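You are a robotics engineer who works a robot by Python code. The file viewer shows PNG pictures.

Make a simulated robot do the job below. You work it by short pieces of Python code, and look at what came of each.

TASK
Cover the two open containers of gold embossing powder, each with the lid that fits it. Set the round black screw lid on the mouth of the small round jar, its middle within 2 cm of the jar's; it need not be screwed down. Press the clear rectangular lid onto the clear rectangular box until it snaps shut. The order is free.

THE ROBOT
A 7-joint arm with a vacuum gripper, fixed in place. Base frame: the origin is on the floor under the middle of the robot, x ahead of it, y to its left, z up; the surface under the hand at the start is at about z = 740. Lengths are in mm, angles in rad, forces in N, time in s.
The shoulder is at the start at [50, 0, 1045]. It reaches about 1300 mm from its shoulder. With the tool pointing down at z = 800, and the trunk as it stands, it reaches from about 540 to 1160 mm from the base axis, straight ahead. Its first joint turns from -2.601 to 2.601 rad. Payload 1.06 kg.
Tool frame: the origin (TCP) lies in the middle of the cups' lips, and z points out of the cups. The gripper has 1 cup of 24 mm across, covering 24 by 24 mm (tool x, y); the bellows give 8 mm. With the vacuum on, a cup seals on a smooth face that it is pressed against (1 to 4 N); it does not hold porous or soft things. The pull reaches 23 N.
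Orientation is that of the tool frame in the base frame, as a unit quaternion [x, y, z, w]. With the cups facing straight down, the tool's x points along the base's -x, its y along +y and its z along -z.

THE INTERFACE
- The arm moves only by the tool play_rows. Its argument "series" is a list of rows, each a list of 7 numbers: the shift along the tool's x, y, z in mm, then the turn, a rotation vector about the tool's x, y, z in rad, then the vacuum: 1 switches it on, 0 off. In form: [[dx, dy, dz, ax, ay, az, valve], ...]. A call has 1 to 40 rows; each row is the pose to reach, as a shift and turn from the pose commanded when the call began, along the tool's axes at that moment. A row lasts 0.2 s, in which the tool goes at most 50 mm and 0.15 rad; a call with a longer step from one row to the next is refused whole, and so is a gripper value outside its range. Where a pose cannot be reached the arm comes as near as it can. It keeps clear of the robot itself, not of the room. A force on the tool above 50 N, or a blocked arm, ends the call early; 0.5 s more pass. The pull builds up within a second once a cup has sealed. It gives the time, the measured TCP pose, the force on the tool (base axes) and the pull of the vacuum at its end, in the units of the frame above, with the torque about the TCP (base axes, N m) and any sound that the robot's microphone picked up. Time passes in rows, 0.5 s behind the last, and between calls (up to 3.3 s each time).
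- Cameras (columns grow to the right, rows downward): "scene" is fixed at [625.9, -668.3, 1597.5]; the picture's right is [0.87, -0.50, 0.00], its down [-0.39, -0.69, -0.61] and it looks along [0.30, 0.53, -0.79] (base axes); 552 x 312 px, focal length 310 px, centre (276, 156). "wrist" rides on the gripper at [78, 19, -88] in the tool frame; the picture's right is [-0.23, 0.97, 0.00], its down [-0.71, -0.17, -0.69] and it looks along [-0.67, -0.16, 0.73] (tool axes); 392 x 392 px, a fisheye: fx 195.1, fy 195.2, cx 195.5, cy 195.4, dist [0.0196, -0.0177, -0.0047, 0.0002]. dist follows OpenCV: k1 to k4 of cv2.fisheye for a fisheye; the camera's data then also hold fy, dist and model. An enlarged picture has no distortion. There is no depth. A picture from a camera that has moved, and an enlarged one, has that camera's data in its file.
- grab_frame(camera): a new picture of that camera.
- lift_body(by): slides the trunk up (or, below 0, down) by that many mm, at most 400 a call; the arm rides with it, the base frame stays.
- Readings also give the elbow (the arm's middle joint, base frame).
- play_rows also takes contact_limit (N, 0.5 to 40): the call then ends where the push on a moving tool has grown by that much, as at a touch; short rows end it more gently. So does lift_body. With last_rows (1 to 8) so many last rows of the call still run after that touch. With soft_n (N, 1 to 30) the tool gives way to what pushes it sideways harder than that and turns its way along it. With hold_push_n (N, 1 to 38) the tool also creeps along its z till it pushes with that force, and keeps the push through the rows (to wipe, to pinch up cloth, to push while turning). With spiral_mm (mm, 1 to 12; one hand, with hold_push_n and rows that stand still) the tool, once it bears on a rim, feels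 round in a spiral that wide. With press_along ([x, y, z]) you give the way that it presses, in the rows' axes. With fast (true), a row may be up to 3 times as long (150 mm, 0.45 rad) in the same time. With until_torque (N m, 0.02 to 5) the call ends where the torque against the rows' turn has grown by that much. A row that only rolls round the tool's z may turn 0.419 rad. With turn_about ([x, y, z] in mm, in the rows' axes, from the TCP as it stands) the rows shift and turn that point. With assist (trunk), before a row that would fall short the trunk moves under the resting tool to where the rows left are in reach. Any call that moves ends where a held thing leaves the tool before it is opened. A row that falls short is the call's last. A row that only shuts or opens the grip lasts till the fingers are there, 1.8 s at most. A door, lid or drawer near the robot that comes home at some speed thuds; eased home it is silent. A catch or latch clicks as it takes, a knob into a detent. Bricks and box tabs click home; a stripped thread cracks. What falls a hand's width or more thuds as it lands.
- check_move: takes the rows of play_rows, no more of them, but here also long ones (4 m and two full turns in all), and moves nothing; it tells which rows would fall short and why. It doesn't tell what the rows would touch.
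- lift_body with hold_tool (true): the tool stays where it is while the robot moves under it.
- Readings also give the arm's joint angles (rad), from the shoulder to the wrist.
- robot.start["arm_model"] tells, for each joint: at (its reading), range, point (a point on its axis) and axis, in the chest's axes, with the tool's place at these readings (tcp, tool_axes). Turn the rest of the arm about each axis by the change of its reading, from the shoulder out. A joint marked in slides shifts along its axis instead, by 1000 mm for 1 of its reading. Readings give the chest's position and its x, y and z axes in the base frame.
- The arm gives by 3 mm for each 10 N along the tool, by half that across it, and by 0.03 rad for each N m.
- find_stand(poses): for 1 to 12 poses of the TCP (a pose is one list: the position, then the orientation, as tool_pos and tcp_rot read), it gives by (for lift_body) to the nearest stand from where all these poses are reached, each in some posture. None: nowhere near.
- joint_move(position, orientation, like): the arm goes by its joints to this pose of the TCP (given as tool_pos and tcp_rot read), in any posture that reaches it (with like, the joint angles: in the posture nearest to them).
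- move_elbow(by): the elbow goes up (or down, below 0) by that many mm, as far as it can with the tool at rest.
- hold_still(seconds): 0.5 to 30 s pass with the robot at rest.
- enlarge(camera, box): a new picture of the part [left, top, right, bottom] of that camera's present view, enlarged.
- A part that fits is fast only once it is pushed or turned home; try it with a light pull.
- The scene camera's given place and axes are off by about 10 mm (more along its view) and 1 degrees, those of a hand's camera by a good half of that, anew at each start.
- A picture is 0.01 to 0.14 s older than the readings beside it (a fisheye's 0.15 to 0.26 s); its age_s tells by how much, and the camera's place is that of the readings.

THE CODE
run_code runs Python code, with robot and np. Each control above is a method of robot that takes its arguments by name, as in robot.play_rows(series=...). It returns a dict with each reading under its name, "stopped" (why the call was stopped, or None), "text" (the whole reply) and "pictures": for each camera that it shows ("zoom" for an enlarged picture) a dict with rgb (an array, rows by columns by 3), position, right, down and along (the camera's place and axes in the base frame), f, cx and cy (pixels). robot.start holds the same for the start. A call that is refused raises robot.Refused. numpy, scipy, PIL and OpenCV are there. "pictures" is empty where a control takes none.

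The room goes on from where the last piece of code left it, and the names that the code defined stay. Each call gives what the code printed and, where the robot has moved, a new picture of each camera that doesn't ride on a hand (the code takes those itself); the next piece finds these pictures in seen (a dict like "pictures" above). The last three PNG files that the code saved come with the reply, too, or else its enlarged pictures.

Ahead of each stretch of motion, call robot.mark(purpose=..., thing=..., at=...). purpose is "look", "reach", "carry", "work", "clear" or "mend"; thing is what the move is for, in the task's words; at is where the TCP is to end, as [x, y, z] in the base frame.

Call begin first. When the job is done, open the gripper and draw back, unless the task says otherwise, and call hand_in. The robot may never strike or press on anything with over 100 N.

Request:
begin()

```text
The code runs in /workdir/runs/start0.
clock: 0.0
tool_pos: [577.6, -354.6, 961.7]
tcp_rot: [0.0, 1.0, 0.0, 0.001]
force: [0.1, 0.4, 0.7]
moment: [-0.02, 0.02, 0.0]
pull: 0.1
joint angles: [0.593, 1.742, 0.054, 0.11, 0.0, -1.742, -0.593]
elbow: [495.7, -300.0, 1137.3]
trunk travel left (down, up): [-540.0, 170.0]
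chest position: [0.3, 0.2, 1044.7]
chest axes: [[1.0, 0.0002, 0.0], [-0.0002, 1.0, 0.0], [0.0, 0.0, 1.0]]
at 0 s; pictures: scene
```

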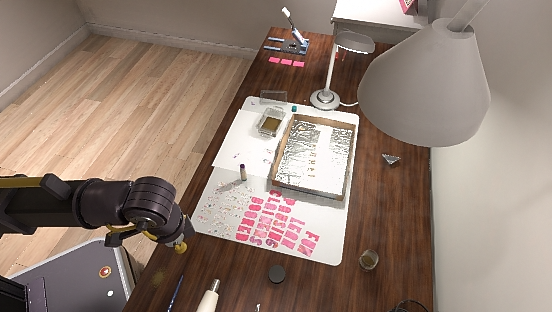

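```python
from PIL import Image
print(robot.start.keys())
print(robot.start['arm_model'])
p=robot.start['pictures']['scene']
print({k:v for k,v in p.items() if k!='rgb'})
z1=robot.enlarge(camera='scene',box=[240,80,320,150])
z2=robot.enlarge(camera='scene',box=[255,235,395,305])
w=robot.grab_frame(camera='wrist')
print(z1['text'])
Image.fromarray(z1['pictures']['zoom']['rgb']).save('a.png')
Image.fromarray(z2['pictures']['zoom']['rgb']).save('b.png')
Image.fromarray(w['pictures']['wrist']['rgb']).resize((784,784),Image.LANCZOS).save('c.png')
print({k:v for k,v in z1['pictures']['zoom'].items() if k!='rgb'})
print({k:v for k,v in w['pictures']['wrist'].items() if k!='rgb'})
```

```text
dict_keys(['stopped', 'text', 'clock', 'tool_pos', 'tcp_rot', 'force', 'moment', 'pull', 'joint angles', 'elbow', 'trunk travel left (down, up)', 'chest position', 'chest axes', 'pictures', 'arm_model'])
{'at': [0.59306, 1.74114, 0.0548, 0.11083, 0.0, -1.74114, -0.59324], 'range': [[-2.56563, 2.56563], [0.66323, 2.40855], [0.0, 0.31416], [0.0, 0.31416], [-2.86234, 2.86234], [-2.00713, 2.00713], [-3.00197, 3.00197]], 'point': [[50.0, 0.0, -129.9], [50.0, 0.0, 0.1], [389.0, -228.4, 70.4], [495.9, -300.5, 92.6], [495.9, -300.5, 92.6], [577.6, -355.6, 109.5], [577.6, -355.6, 44.5]], 'axis': [[0.0, 0.0, -1.0], [-0.5588, -0.8293, 0.0], [0.8173, -0.5507, 0.1696], [0.8173, -0.5507, 0.1696], [0.8173, -0.5507, 0.1696], [-0.5588, -0.8293, 0.0001], [0.0, -0.0001, -1.0]], 'slides': [False, False, True, True, False, False, False], 'tcp': [577.6, -355.6, -83.5], 'tool_axes': [[-1.0, -0.0002, 0.0], [-0.0002, 1.0, -0.0001], [0.0, -0.0001, -1.0]]}
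{'position': array([ 625.9, -668.3, 1597.5]), 'right': array([ 0.8678, -0.4968,  0.    ]), 'down': array([-0.3943, -0.6887, -0.6084]), 'along': array([ 0.3023,  0.528 , -0.7936]), 'f': 309.6, 'cx': 276.0, 'cy': 156.0, 'age_s': 0.027}
4.46 times; it has an f, cx and cy of its own
{'position': array([ 625.9, -668.3, 1597.5]), 'right': array([ 0.8678, -0.4968,  0.    ]), 'down': array([-0.3943, -0.6887, -0.6084]), 'along': array([ 0.3023,  0.528 , -0.7936]), 'f': 1379.8, 'cx': 258.2, 'cy': 338.7, 'age_s': 0.027}
{'position': array([ 498.8, -336.7, 1048.4]), 'right': array([0.2337, 0.9723, 0.0014]), 'down': array([ 0.7088, -0.1713,  0.6844]), 'along': array([ 0.6656, -0.159 , -0.7292]), 'f': 195.1, 'cx': 195.5, 'cy': 195.4, 'fy': 195.2, 'dist': array([ 0.0196, -0.0177, -0.0047,  0.0002]), 'model': 'fisheye', 'age_s': 0.211}
at 0 s; pictures: a.png, b.png, c.png
```

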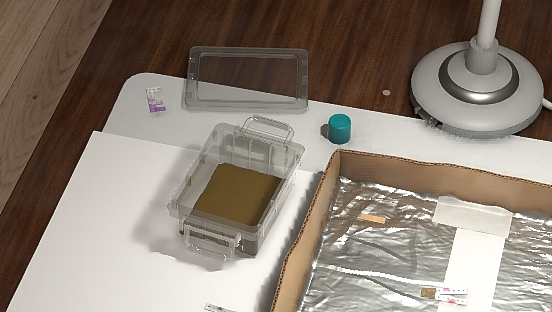

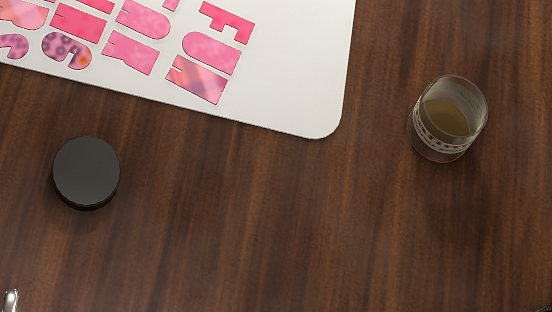

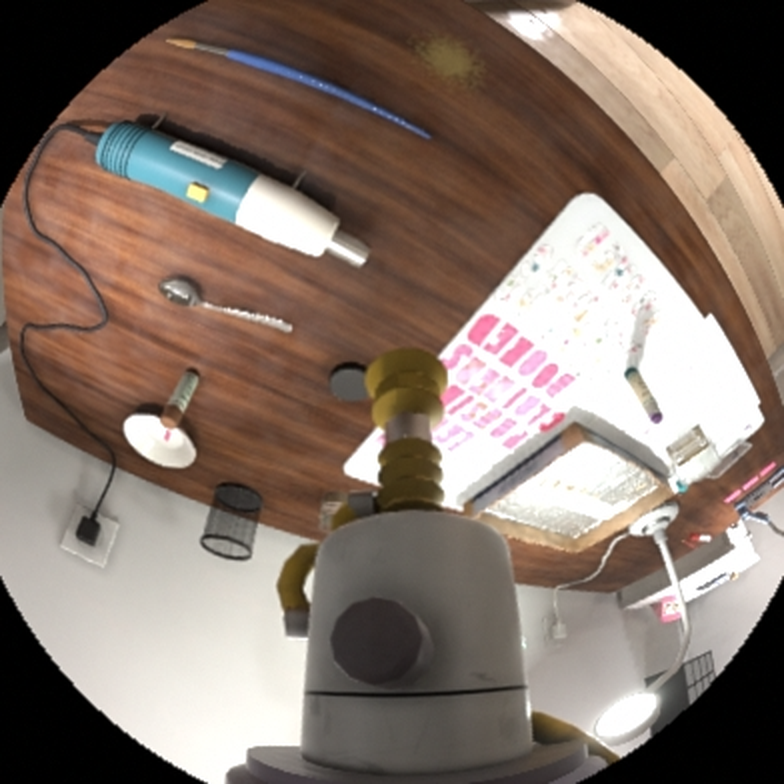

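```python
import cv2
def zoom(cam,box,name,s=2):
    z=robot.enlarge(camera=cam,box=box)
    p=z['pictures']['zoom']
    im=Image.fromarray(p['rgb'])
    im.resize((im.width*s,im.height*s),Image.BICUBIC).save(name)
    print(name,z['text'],p['rgb'].shape,{k:v for k,v in p.items() if k!='rgb'})
    return p
def ray(p,u,v,s=1):
    # u,v in picture scaled by s
    u=(u+0.5)/s-0.5; v=(v+0.5)/s-0.5
    if p.get('model')=='fisheye':
        K=np.array([[p['f'],0,p['cx']],[0,p['fy'],p['cy']],[0,0,1.]])
        x,y=cv2.fisheye.undistortPoints(np.array([[[u,v]]],float),K,np.array(p['dist'],float))[0,0]
    else:
        x=(u-p['cx'])/p['f']; y=(v-p['cy'])/p.get('fy',p['f'])
    d=x*np.array(p['right'])+y*np.array(p['down'])+np.array(p['along'])
    return np.array(p['position'],float),d/np.linalg.norm(d)
def onz(p,u,v,z,s=1):
    o,d=ray(p,u,v,s); return o+d*(z-o[2])/d[2]
def proj(p,X,s=1):
    X=np.atleast_2d(X)-np.array(p['position'])
    c=np.stack([X@p['right'],X@p['down'],X@p['along']],1)
    if p.get('model')=='fisheye':
        r=np.hypot(c[:,0],c[:,1]); th=np.arctan2(r,c[:,2]); k=p['dist']
        td=th*(1+k[0]*th**2+k[1]*th**4+k[2]*th**6+k[3]*th**8)
        u=p['f']*td*c[:,0]/r+p['cx']; v=p['fy']*td*c[:,1]/r+p['cy']
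    else:
        u=p['f']*c[:,0]/c[:,2]+p['cx']; v=p.get('fy',p['f'])*c[:,1]/c[:,2]+p['cy']
    return np.stack([(u+0.5)*s-0.5,(v+0.5)*s-0.5],1)
sbox=zoom('scene',[246,86,300,140],'a.png',3)
sjar=zoom('scene',[343,234,395,286],'b.png',3)
slid=zoom('scene',[251,248,303,300],'c.png',3)
```

```text
a.png 5.78 times; it has an f, cx and cy of its own (312, 552, 3) {'position': array([ 625.9, -668.3, 1597.5]), 'right': array([ 0.8678, -0.4968,  0.    ]), 'down': array([-0.3943, -0.6887, -0.6084]), 'along': array([ 0.3023,  0.528 , -0.7936]), 'f': 1788.7, 'cx': 293.3, 'cy': 404.4, 'age_s': 0.027}
b.png 6.00 times; it has an f, cx and cy of its own (312, 552, 3) {'position': array([ 625.9, -668.3, 1597.5]), 'right': array([ 0.8678, -0.4968,  0.    ]), 'down': array([-0.3943, -0.6887, -0.6084]), 'along': array([ 0.3023,  0.528 , -0.7936]), 'f': 1857.5, 'cx': -282.0, 'cy': -468.0, 'age_s': 0.027}
c.png 6.00 times; it has an f, cx and cy of its own (312, 552, 3) {'position': array([ 625.9, -668.3, 1597.5]), 'right': array([ 0.8678, -0.4968,  0.    ]), 'down': array([-0.3943, -0.6887, -0.6084]), 'along': array([ 0.3023,  0.528 , -0.7936]), 'f': 1857.5, 'cx': 270.0, 'cy': -552.0, 'age_s': 0.027}
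at 0 s; pictures: a.png, b.png, c.png
```

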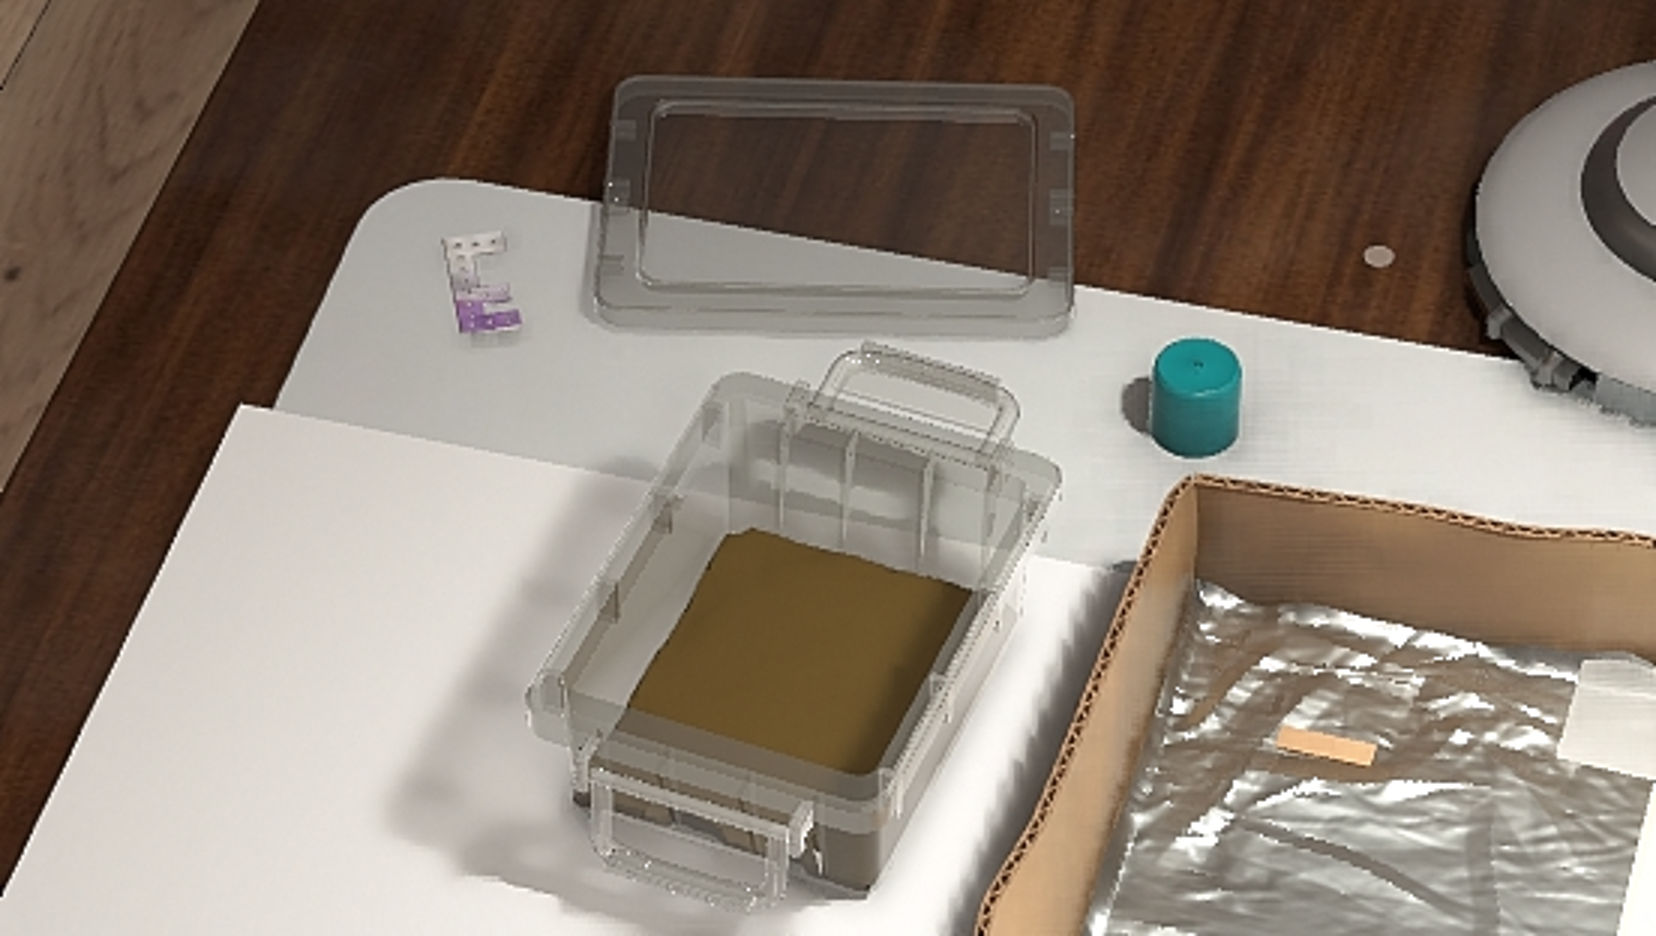

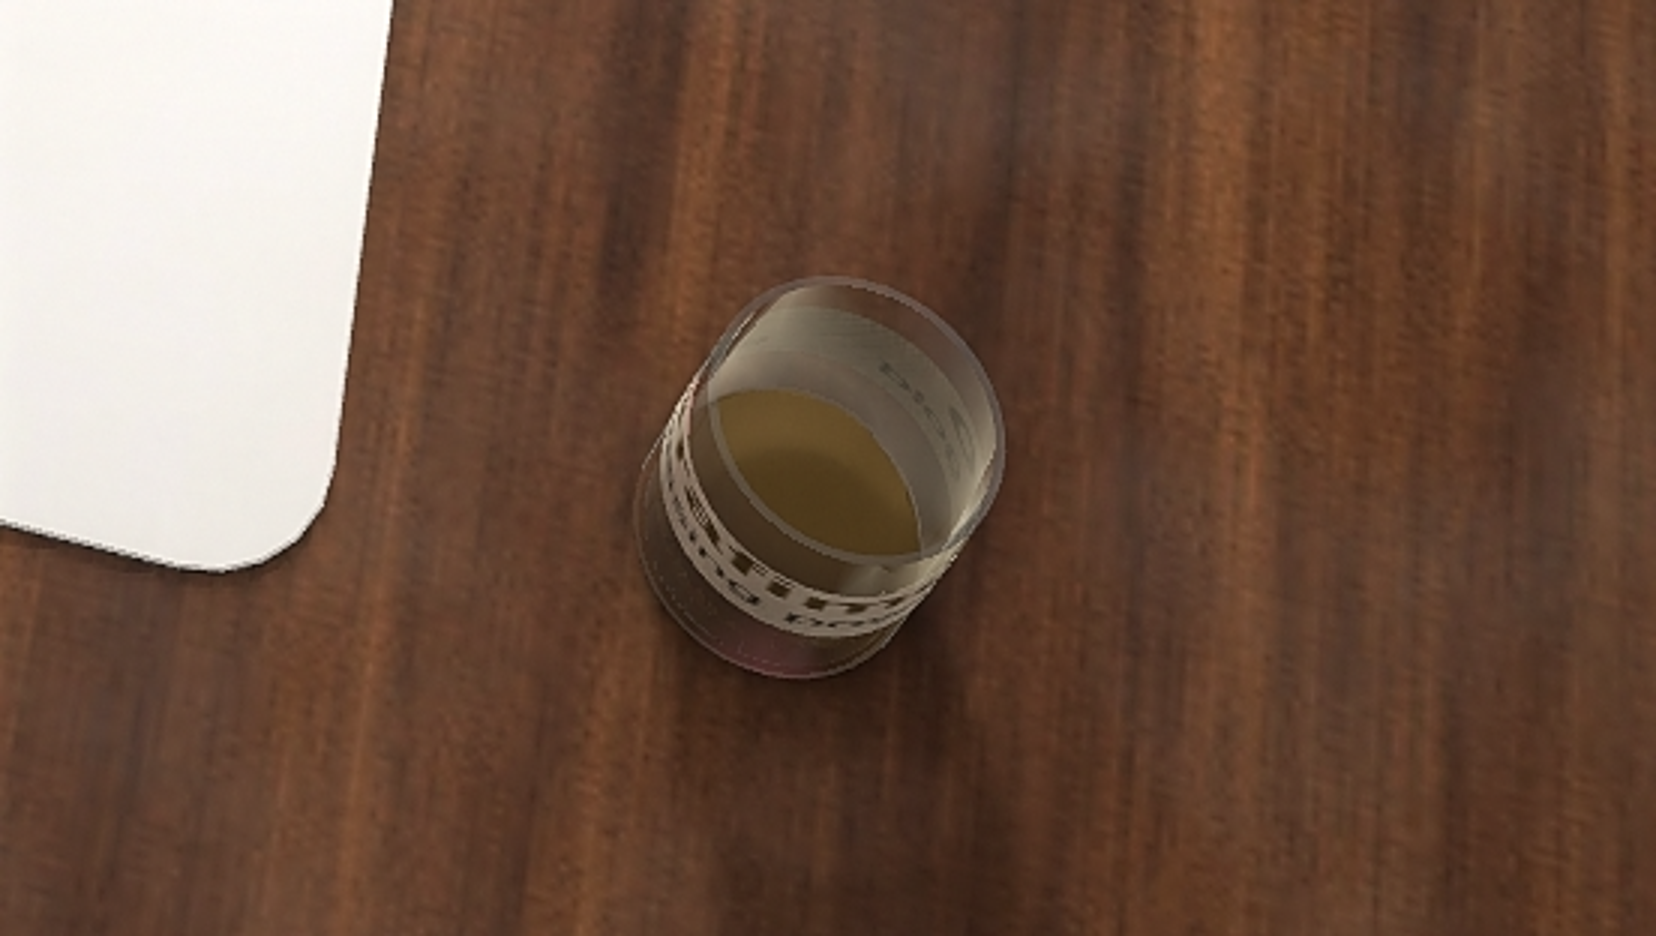

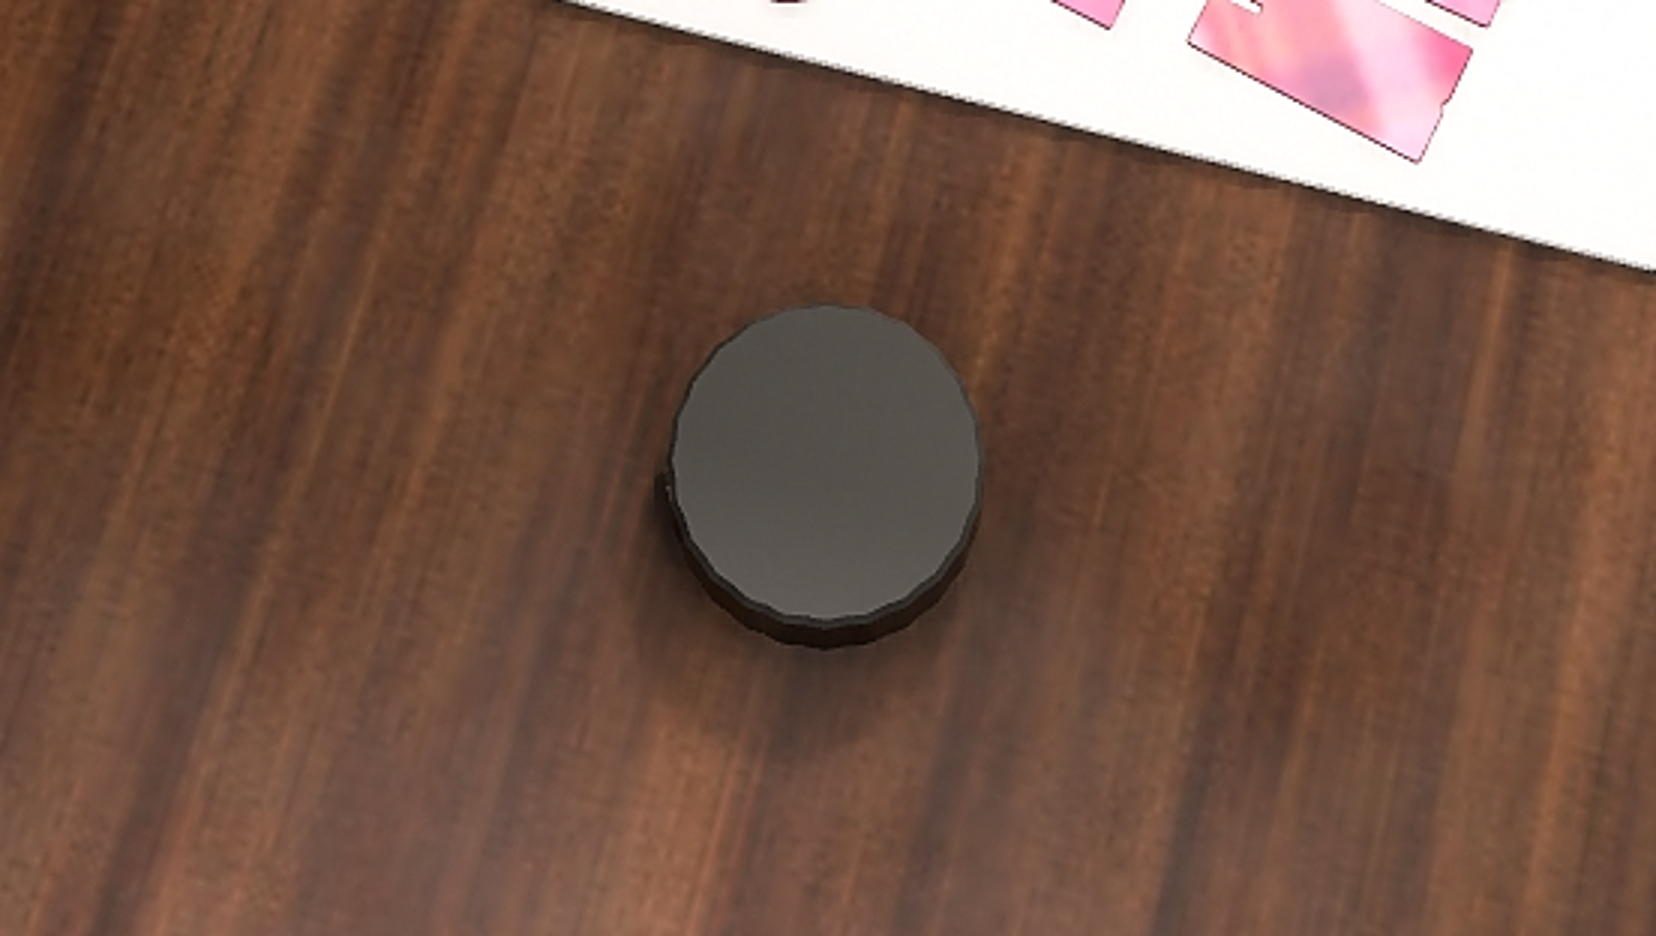

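```python
np.set_printoptions(precision=3,suppress=True)
print('lid',onz(slid,826,462,752,3),onz(slid,670,462,752,3),onz(slid,984,462,752,3))
print('jar bottom',onz(sjar,778,540,740,3))
for z in (775,780,785,790): print('jar top',onz(sjar,855,420,z,3))
for uv in [(617,75),(1076,88),(1072,322),(594,308)]: print('clid',onz(sbox,*uv,748,3))
for uv in [(725,367),(1068,458),(888,815),(520,700)]: print('box',onz(sbox,*uv,790,3))
for uv in [(572,802),(868,893)]: print('boxb',onz(sbox,*uv,742,3))
S0=robot.start['pictures']['scene']
print('lamp base',onz(S0,325,99,755))
W0=w['pictures']['wrist']
print(onz(W0,350,382,752,2))
wz0=zoom('wrist',[140,150,240,250],'a.png',2)
wz1=zoom('wrist',[310,180,390,260],'b.png',2)
sl=zoom('scene',[240,0,520,160],'c.png',2)
```

```text
lid [ 753.658 -449.63   752.   ] [ 733.614 -438.155  752.   ] [ 773.96  -461.252  752.   ]
jar bottom [ 981.92 -546.23  740.  ]
jar top [ 988.868 -543.066  775.   ]
jar top [ 986.661 -543.827  780.   ]
jar top [ 984.455 -544.589  785.   ]
jar top [ 982.248 -545.35   790.   ]
clid [1064.856  224.927  748.   ]
clid [1157.359  166.611  748.   ]
clid [1115.108   98.232  748.   ]
clid [1022.445  156.619  748.   ]
box [1018.73    85.509  790.   ]
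box [1068.654   24.973  790.   ]
box [984.99  -43.983 790.   ]
box [935.281  20.711 790.   ]
boxb [949.644  29.856 742.   ]
boxb [991.762 -23.816 742.   ]
lamp base [1259.071   43.891  755.   ]
[ 746.704 -439.526  752.   ]
a.png 3.73 times; it has an f, cx and cy of its own (392, 392, 3) {'position': array([ 498.8, -336.7, 1048.4]), 'right': array([0.234, 0.972, 0.001]), 'down': array([ 0.709, -0.171,  0.684]), 'along': array([ 0.666, -0.159, -0.729]), 'f': 728.4, 'cx': 218.3, 'cy': 177.0, 'age_s': 0.211}
b.png 1.97 times; it has an f, cx and cy of its own (392, 392, 3) {'position': array([ 498.8, -336.7, 1048.4]), 'right': array([0.234, 0.972, 0.001]), 'down': array([ 0.709, -0.171,  0.684]), 'along': array([ 0.666, -0.159, -0.729]), 'f': 384.3, 'cx': -254.9, 'cy': 112.2, 'age_s': 0.211}
c.png 1.95 times; it has an f, cx and cy of its own (312, 552, 3) {'position': array([ 625.9, -668.3, 1597.5]), 'right': array([ 0.868, -0.497,  0.   ]), 'down': array([-0.394, -0.689, -0.608]), 'along': array([ 0.302,  0.528, -0.794]), 'f': 603.7, 'cx': 73.2, 'cy': 304.2, 'age_s': 0.027}
at 0 s; pictures: a.png, b.png, c.png
```

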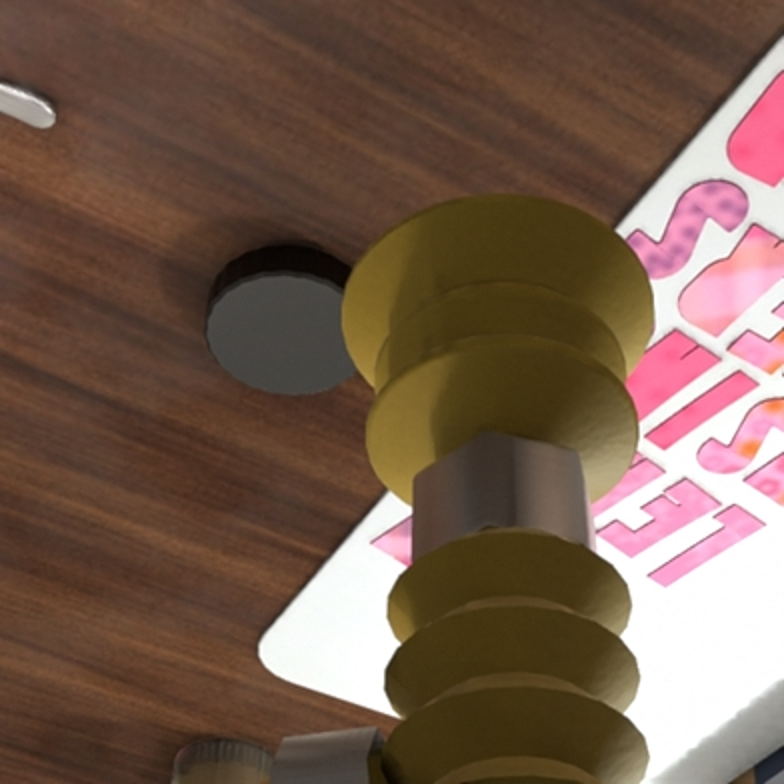

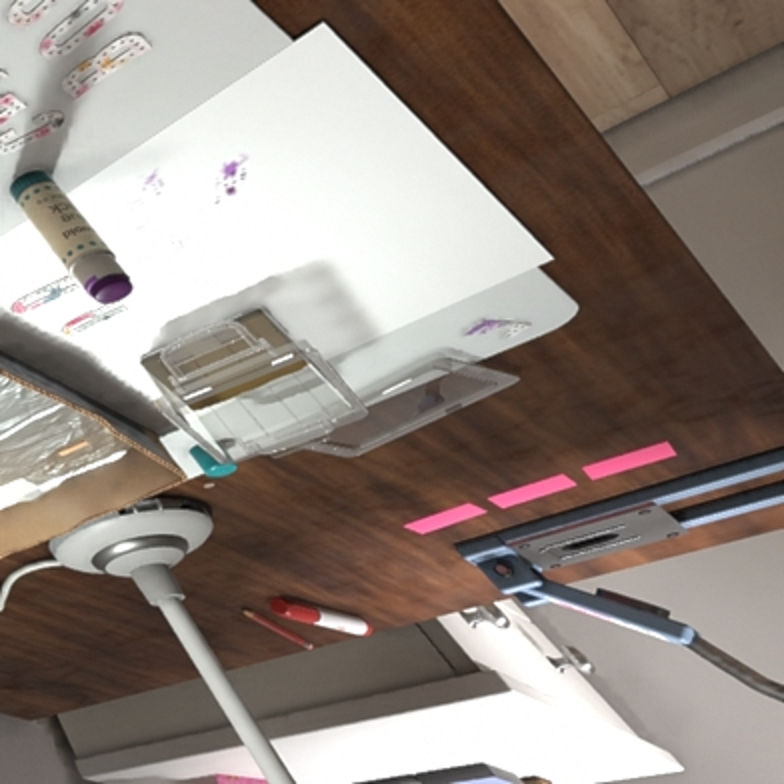

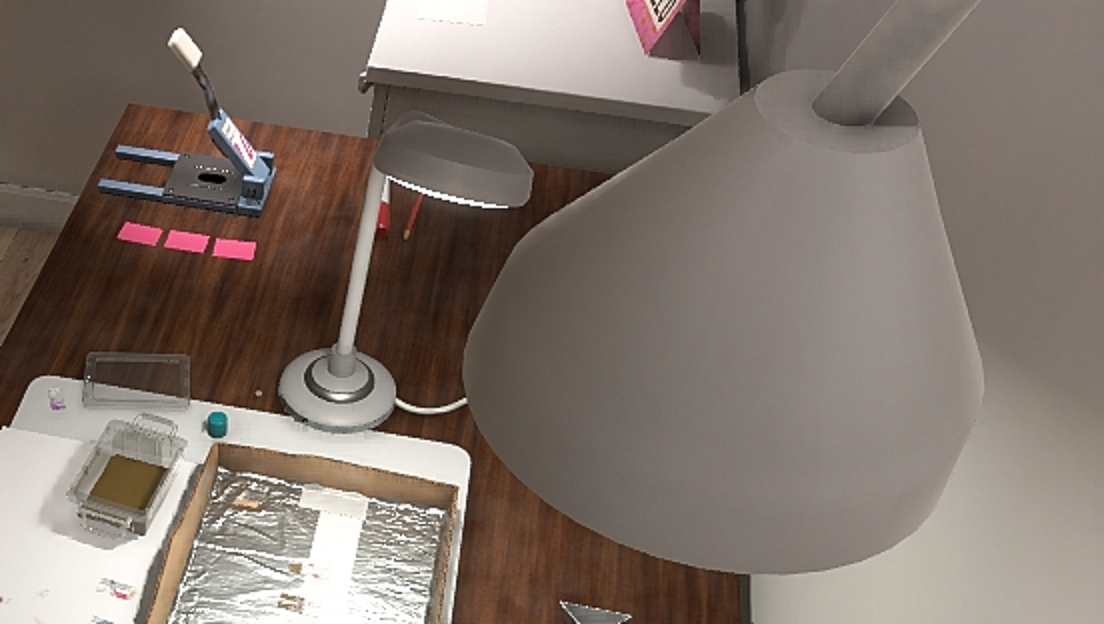

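```python
from scipy.spatial.transform import Rotation as Rot
def tri(*rays):
    A=np.zeros((3,3));b=np.zeros(3)
    for o,d in rays:
        M=np.eye(3)-np.outer(d,d);A+=M;b+=M@o
    X=np.linalg.solve(A,b)
    return X,[round(float(np.linalg.norm(np.cross(X-o,d))),2) for o,d in rays]
print('lamp head',tri(ray(sl,455,180,2),ray(W0,628,715,2)))
print('lamp base',tri(ray(sl,342,352,2),ray(wz1,165,597,2)))
print('glue top',tri(ray(S0,242,165),ray(wz1,110,290,2)))
print('teal',tri(ray(sbox,1197,365,3),ray(wz1,220,469,2)))
print('paper corner',tri(ray(sbox,241,404,3),ray(wz1,553,260,2)))
print('black lid',tri(ray(slid,826,462,3),ray(wz0,288,333,2)))
def quat(yaw): return (Rot.from_euler('z',yaw)*Rot.from_quat([0,1,0,0])).as_quat()
poses=[[750,-445,750,*quat(0)],[984,-545,790,*quat(0)],[1090,161,745,*quat(np.radians(-32))],[1002,22,790,*quat(np.radians(39))],[1090,161,860,*quat(np.radians(-32))]]
print(robot.find_stand(poses=[list(map(float,p)) for p in poses])['text'])
a=zoom('scene',[0,150,280,312],'a.png',2)
b=zoom('wrist',[280,290,380,390],'b.png',2)
```

```text
lamp head (array([1176.62 , -130.275, 1118.963]), [2.02, 2.02])
lamp base (array([1257.833,   45.265,  800.279]), [0.18, 0.18])
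glue top (array([ 813.968, -126.74 ,  817.152]), [0.39, 0.39])
teal (array([1124.87 ,   61.756,  760.807]), [0.68, 0.68])
paper corner (array([938.18 , 168.813, 748.687]), [0.82, 0.82])
black lid (array([ 757.226, -444.617,  742.441]), [3.18, 3.18])
by: None
a.png 1.93 times; it has an f, cx and cy of its own (312, 552, 3) {'position': array([ 625.9, -668.3, 1597.5]), 'right': array([ 0.868, -0.497,  0.   ]), 'down': array([-0.394, -0.689, -0.608]), 'along': array([ 0.302,  0.528, -0.794]), 'f': 596.2, 'cx': 531.6, 'cy': 11.6, 'age_s': 0.027}
b.png 1.22 times; it has an f, cx and cy of its own (392, 392, 3) {'position': array([ 498.8, -336.7, 1048.4]), 'right': array([0.234, 0.972, 0.001]), 'down': array([ 0.709, -0.171,  0.684]), 'along': array([ 0.666, -0.159, -0.729]), 'f': 238.9, 'cx': -120.4, 'cy': -120.4, 'age_s': 0.211}
at 0 s; pictures: scene, a.png, b.png
```

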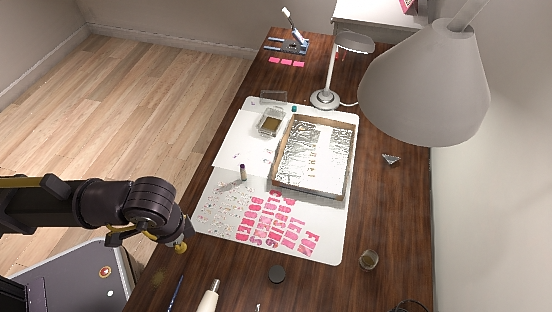

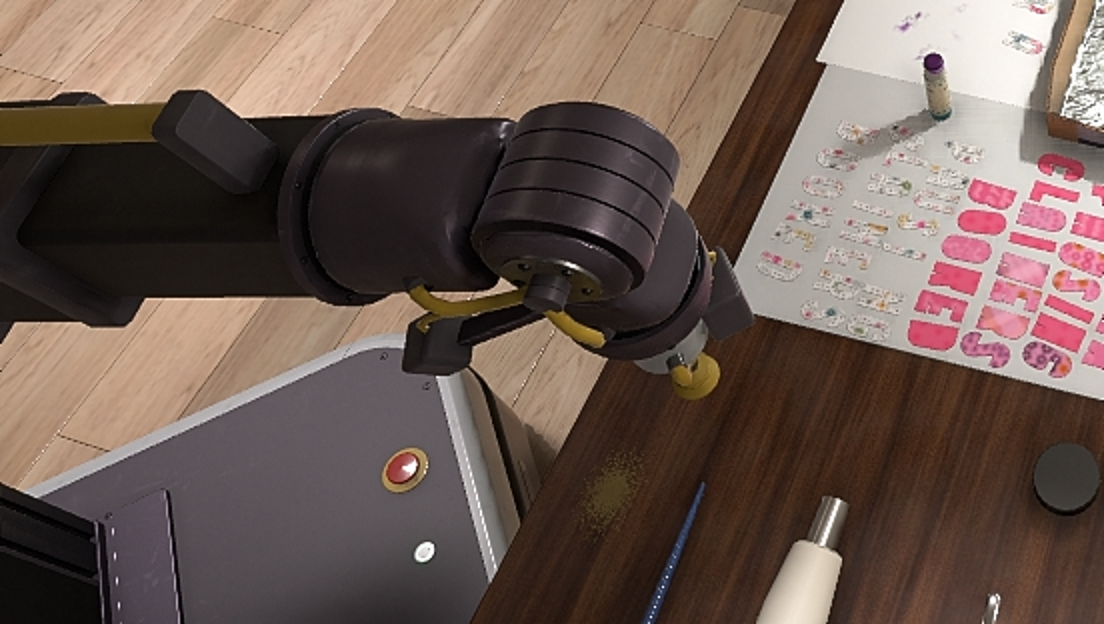

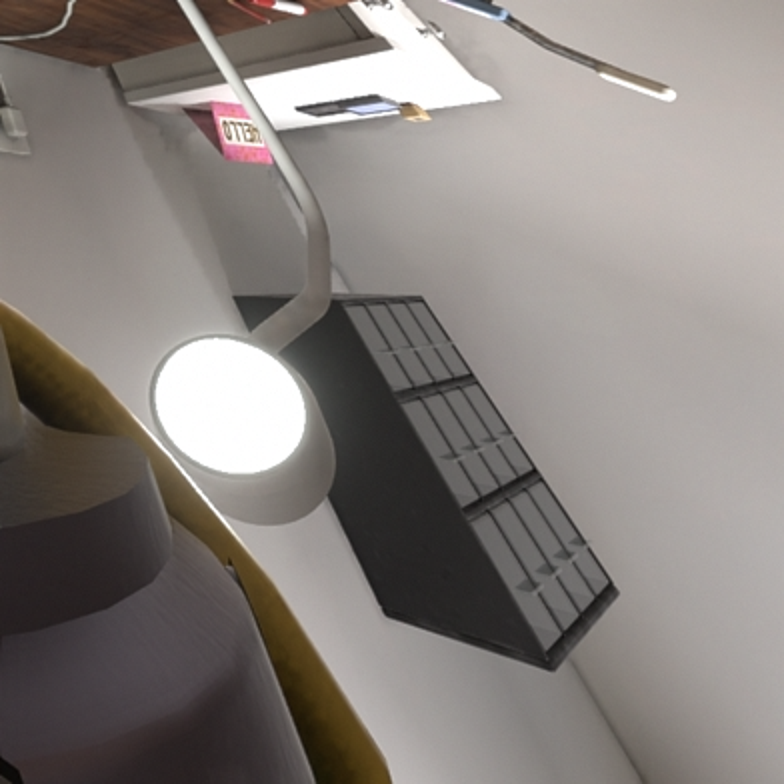

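```python
cur=dict(pos=np.array(robot.start['tool_pos'],float),R=Rot.from_quat(robot.start['tcp_rot']))
def row(pos,R,v):
    d=cur['R'].inv().apply(np.array(pos,float)-cur['pos'])
    r=(cur['R'].inv()*R).as_rotvec()
    return [*map(float,d),*map(float,r),v]
def RY(yaw): return Rot.from_quat(quat(yaw))
for p in poses:
    print(np.array(p),robot.find_stand(poses=[list(map(float,p))])['text'],'|',robot.check_move(series=[row(p[:3],Rot.from_quat(p[3:]),0)])['text'])
```

```text
[ 750. -445.  750.    0.    1.    0.    0.] by: 0.0 | every row is in reach
[ 984. -545.  790.    0.    1.    0.    0.] by: None | every row is in reach
[1090.     161.     745.       0.276    0.961    0.       0.   ] by: None | every row is in reach
[1002.      22.     790.      -0.334    0.943    0.       0.   ] by: 0.0 | every row is in reach
[1090.     161.     860.       0.276    0.961    0.       0.   ] by: None | every row is in reach
at 0 s; pictures: scene
```

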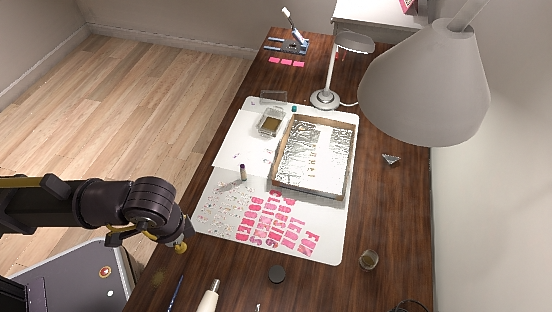

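```python
from scipy.spatial.transform import Slerp
from scipy.interpolate import CubicSpline, PchipInterpolator
views=[]
last=robot.start
def snap(tag):
    g=robot.grab_frame(camera='wrist')['pictures']['wrist']
    v=dict(tag=tag,full=g,pos=np.array(last['tool_pos'],float),R=Rot.from_quat(last['tcp_rot']),tiles=[])
    for t in (10,70,130,190):
        for l in (20,80,140,200,260,300):
            try: v['tiles'].append(robot.enlarge(camera='wrist',box=[l,t,l+80,t+80])['pictures']['zoom'])
            except Exception as e: pass
    views.append(v); return v
def show(r):
    print(r['text'])
def play(rows,endpos=None,endR=None,**kw):
    global last
    r=robot.play_rows(series=rows,**kw); last=r
    if r['stopped'] is None and endpos is not None:
        cur['pos']=np.array(endpos,float); cur['R']=endR
    else:
        cur['pos']=np.array(r['tool_pos'],float)
        cur['R']=endR if endR is not None else Rot.from_quat(r['tcp_rot'])
    show(r); return r
def path_rows(pts,R,v,step=38,rstep=0.12,nmin=2):
    P=np.vstack([cur['pos']]+[np.array(p,float) for p in pts])
    s=np.r_[0,np.cumsum(np.linalg.norm(np.diff(P,axis=0),axis=1)+1e-6)]
    f=PchipInterpolator(s,P)
    ss=np.linspace(0,s[-1],400); Q=f(ss); L=np.r_[0,np.cumsum(np.linalg.norm(np.diff(Q,axis=0),axis=1)+1e-9)]
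    ang=(cur['R'].inv()*R).magnitude()
    n=int(max(nmin,np.ceil(1.5*L[-1]/step),np.ceil(1.5*ang/rstep)))
    assert n<=40,n
    t=np.arange(1,n+1)/n; u=3*t**2-2*t**3
    sl_=Slerp([0,1],Rot.concatenate([cur['R'],R]))
    X=f(np.interp(u*L[-1],L,ss))
    return [row(x,sl_(min(1,k)),v) for x,k in zip(X,u)],X
def go(pts,R,v,step=38,nmin=2,**kw):
    rows,X=path_rows(pts,R,v,step,nmin=nmin)
    return play(rows,pts[-1],R,**kw)
def save(p,name,s=2):
    im=Image.fromarray(p['rgb']); im.resize((im.width*s,im.height*s),Image.BICUBIC).save(name)
# scene tiles for calibration
stiles=[]
for t in (20,70,120,170,220,250):
    for l in (150,220,290,350):
        stiles.append(robot.enlarge(camera='scene',box=[l,t,l+106,t+60])['pictures']['zoom'])
v0=snap('start')
scup=[(zoom('scene',[155,222,207,274],'c.png',3),np.array(last['tool_pos']))]
robot.mark(purpose='reach',thing='round black screw lid',at=[752,-446,752])
r=go([[752,-446,805]],RY(0),0)
v1=snap('above black lid')
save(v1['full'],'a.png')
wz2=zoom('wrist',[150,100,260,210],'b.png',2)
```

```text
c.png 6.00 times; it has an f, cx and cy of its own (312, 552, 3) {'position': array([ 625.9, -668.3, 1597.5]), 'right': array([ 0.868, -0.497,  0.   ]), 'down': array([-0.394, -0.689, -0.608]), 'along': array([ 0.302,  0.528, -0.794]), 'f': 1857.5, 'cx': 846.0, 'cy': -396.0, 'age_s': 0.027}
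clock: 2.4
tool_pos: [752.9, -445.6, 805.0]
tcp_rot: [0.0, 1.0, 0.0, 0.001]
force: [0.5, 0.3, -0.3]
moment: [0.02, -0.01, 0.01]
pull: 0.0
joint angles: [0.565, 1.515, 0.15, 0.204, 0.0, -1.515, -0.565]
elbow: [667.4, -392.7, 1003.1]
joints allow a turn about the tool's z of: [3.491, -2.443]
trunk travel left (down, up): [-540.0, 170.0]
chest position: [0.4, 0.2, 1044.7]
chest axes: [[1.0, 0.0, -0.0001], [0.0, 1.0, 0.0], [0.0001, 0.0, 1.0]]
b.png 3.18 times; it has an f, cx and cy of its own (392, 392, 3) {'position': array([ 675.9, -427.2,  892.2]), 'right': array([0.234, 0.972, 0.001]), 'down': array([ 0.709, -0.171,  0.684]), 'along': array([ 0.665, -0.16 , -0.73 ]), 'f': 621.0, 'cx': 160.0, 'cy': 342.9, 'age_s': 0.211}
at 2 s; pictures: scene, c.png, a.png, b.png
```

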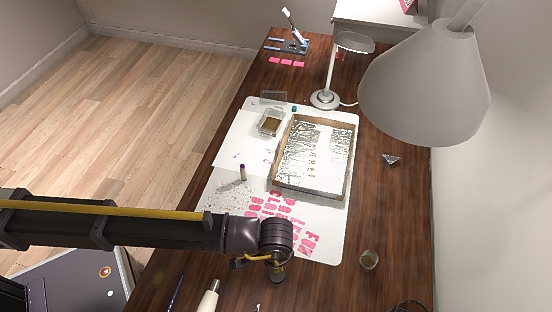

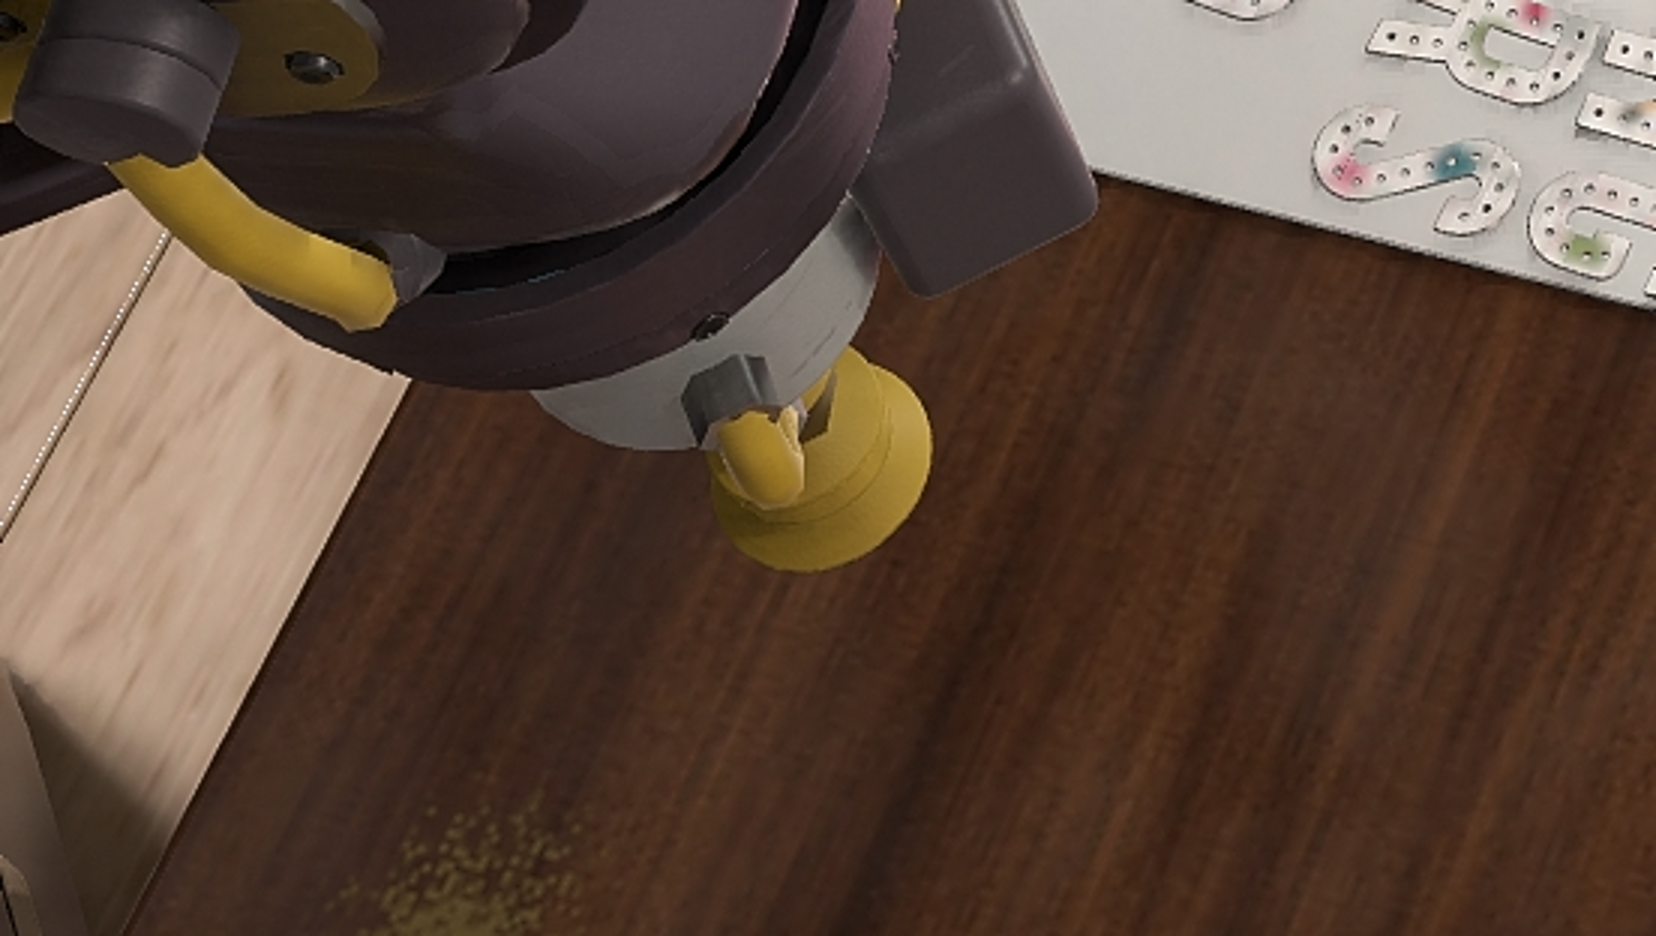

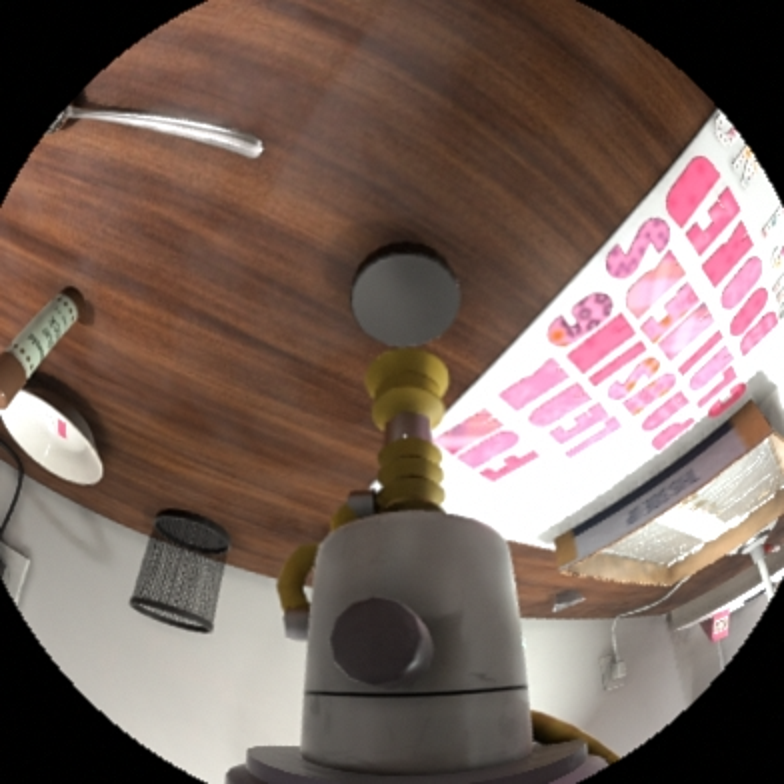

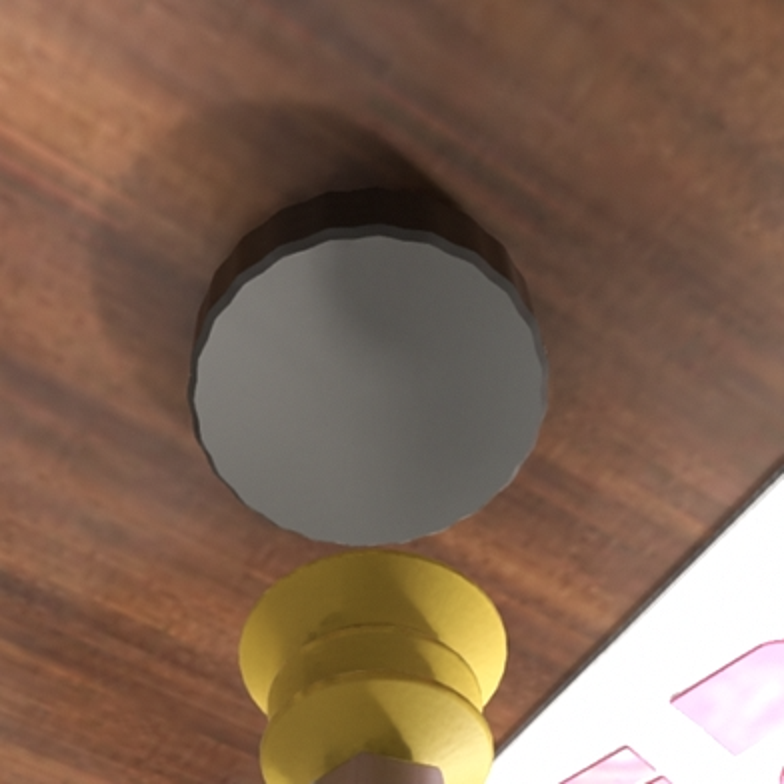

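```python
from scipy.optimize import least_squares
def camdir(p,uv,s=1):
    uv=(np.atleast_2d(np.array(uv,float))+0.5)/s
    if p.get('model')=='fisheye':
        K=np.array([[p['f'],0,p['cx']],[0,p['fy'],p['cy']],[0,0,1.]])
        xy=cv2.fisheye.undistortPoints((uv-0.5)[None],K,np.array(p['dist'],float))[0]
    else: xy=(uv-[p['cx'],p['cy']])/p['f']
    d=np.c_[xy,np.ones(len(xy))]; return d/np.linalg.norm(d,axis=1,keepdims=True)
CAL={'wrist':np.zeros(6),'scene':np.zeros(6)}
def kind(p): return 'scene' if p['position'][2]>1500 else 'wrist'
def pose(p,cal=None):
    c=(cal or CAL)[kind(p)]
    M=Rot.from_matrix(np.stack([p['right'],p['down'],p['along']],1)).as_matrix()
    return np.array(p['position'],float)+M@c[:3], M@Rot.from_rotvec(c[3:]).as_matrix()
def ray(p,u,v,s=1):
    o,M=pose(p); return o,M@camdir(p,[u,v],s)[0]
def onzs(p,uv,z,s=1,cal=None):
    o,M=pose(p,cal); d=camdir(p,uv,s)@M.T; return o+d*((z-o[2])/d[:,2])[:,None]
def proj(p,X,s=1,cal=None,depth=False):
    o,M=pose(p,cal); c=(np.atleast_2d(X)-o)@M
    if p.get('model')=='fisheye':
        r=np.hypot(c[:,0],c[:,1]); th=np.arctan2(r,c[:,2]); k=p['dist']
        td=th*(1+k[0]*th**2+k[1]*th**4+k[2]*th**6+k[3]*th**8)
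        u=p['f']*td*c[:,0]/r+p['cx']+.5; v=p['fy']*td*c[:,1]/r+p['cy']+.5
    else:
        u=p['f']*c[:,0]/c[:,2]+p['cx']; v=p['f']*c[:,1]/c[:,2]+p['cy']
    uv=np.stack([u*s-0.5,v*s-0.5],1)
    return (uv,c[:,2]) if depth else uv
def ortho(tiles,x0,x1,y0,y1,res,z):
    xs=np.arange(x0,x1,res); ys=np.arange(y1,y0,-res)
    G=np.stack([*np.meshgrid(xs,ys),np.full((len(ys),len(xs)),z)],-1).reshape(-1,3)
    out=np.zeros((len(ys),len(xs),3)); W=np.zeros((len(ys),len(xs)))
    for p in tiles:
        uv,dz=proj(p,G,depth=True); uv=uv.reshape(len(ys),len(xs),2).astype(np.float32); h,w_=p['rgb'].shape[:2]
        wt=np.clip(np.minimum(np.minimum(uv[...,0],w_-1-uv[...,0]),np.minimum(uv[...,1],h-1-uv[...,1])),0,60)*(dz.reshape(W.shape)>0)*(p['f']/500)**4
        im=cv2.remap(np.ascontiguousarray(p['rgb']),np.clip(uv[...,0],-5,2000),np.clip(uv[...,1],-5,2000),cv2.INTER_CUBIC)
        out+=im*wt[...,None]; W+=wt
    return (out/np.maximum(W,1e-9)[...,None]).astype(np.uint8),W>0
sift=cv2.SIFT_create(contrastThreshold=0.02)
def match(tA,tB,reg,res=0.5,z=742,maxd=25):
    ims=[ortho(t,*reg,res,z) for t in (tA,tB)]
    ks=[sift.detectAndCompute(np.ascontiguousarray(im[...,1]),cv2.erode(m.astype(np.uint8),np.ones((9,9)))) for im,m in ims]
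    P=[np.array([[reg[0]+k.pt[0]*res,reg[3]-k.pt[1]*res,z] for k in kk[0]]) for kk in ks]
    D=np.linalg.norm(P[0][:,None,:2]-P[1][None,:,:2],axis=2)
    m=cv2.BFMatcher().knnMatch(ks[0][1],ks[1][1],k=2,mask=(D<maxd).astype(np.uint8))
    g=[x[0] for x in m if len(x)==2 and x[0].distance<0.7*x[1].distance and x[0].distance<230]
    A=P[0][[x.queryIdx for x in g]];B=P[1][[x.trainIdx for x in g]]
    H,inl=cv2.findHomography(A[:,:2],B[:,:2],cv2.RANSAC,1.5); inl=inl.ravel()>0
    A=A[inl];B=B[inl]
    def cd(p,X):
        o,M=pose(p);c=(X-o)@M;return c/np.linalg.norm(c,axis=1,keepdims=True)
    print('matches',len(g),inl.sum(),'mean shift',(B-A).mean(0),'span',A.min(0),A.max(0))
    return (tA[0],cd(tA[0],A),tB[0],cd(tB[0],B)),ims
reg=(520,1050,-680,-50)
m01,ims=match(v0['tiles'],v1['tiles'],reg)
m0s,ims2=match(v0['tiles'],stiles,(520,1200,-680,250))
m1s,ims3=match(v1['tiles'],stiles,reg)
Image.fromarray(np.hstack([ims[0][0],ims[1][0],ims3[1][0]])).resize((1590,630)).save('a.png')
wcup=zoom('wrist',[172,165,236,229],'b.png',3)
```

```text
matches 562 471 mean shift [ 3.623 -0.533  0.   ] span [ 592.933 -677.603  742.   ] [1028.238 -157.688  742.   ]
matches 463 337 mean shift [-2.583 -7.539  0.   ] span [ 631.117 -346.517  742.   ] [951.969 -16.442 742.   ]
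matches 295 236 mean shift [-4.326 -6.838  0.   ] span [ 681.403 -429.138  742.   ] [1028.06  -154.905  742.   ]
b.png 6.00 times; it has an f, cx and cy of its own (392, 392, 3) {'position': array([ 675.9, -427.2,  892.2]), 'right': array([0.234, 0.972, 0.001]), 'down': array([ 0.709, -0.171,  0.684]), 'along': array([ 0.665, -0.16 , -0.73 ]), 'f': 1169.9, 'cx': 142.9, 'cy': 185.6, 'age_s': 0.211}
at 2 s; pictures: a.png, b.png
```

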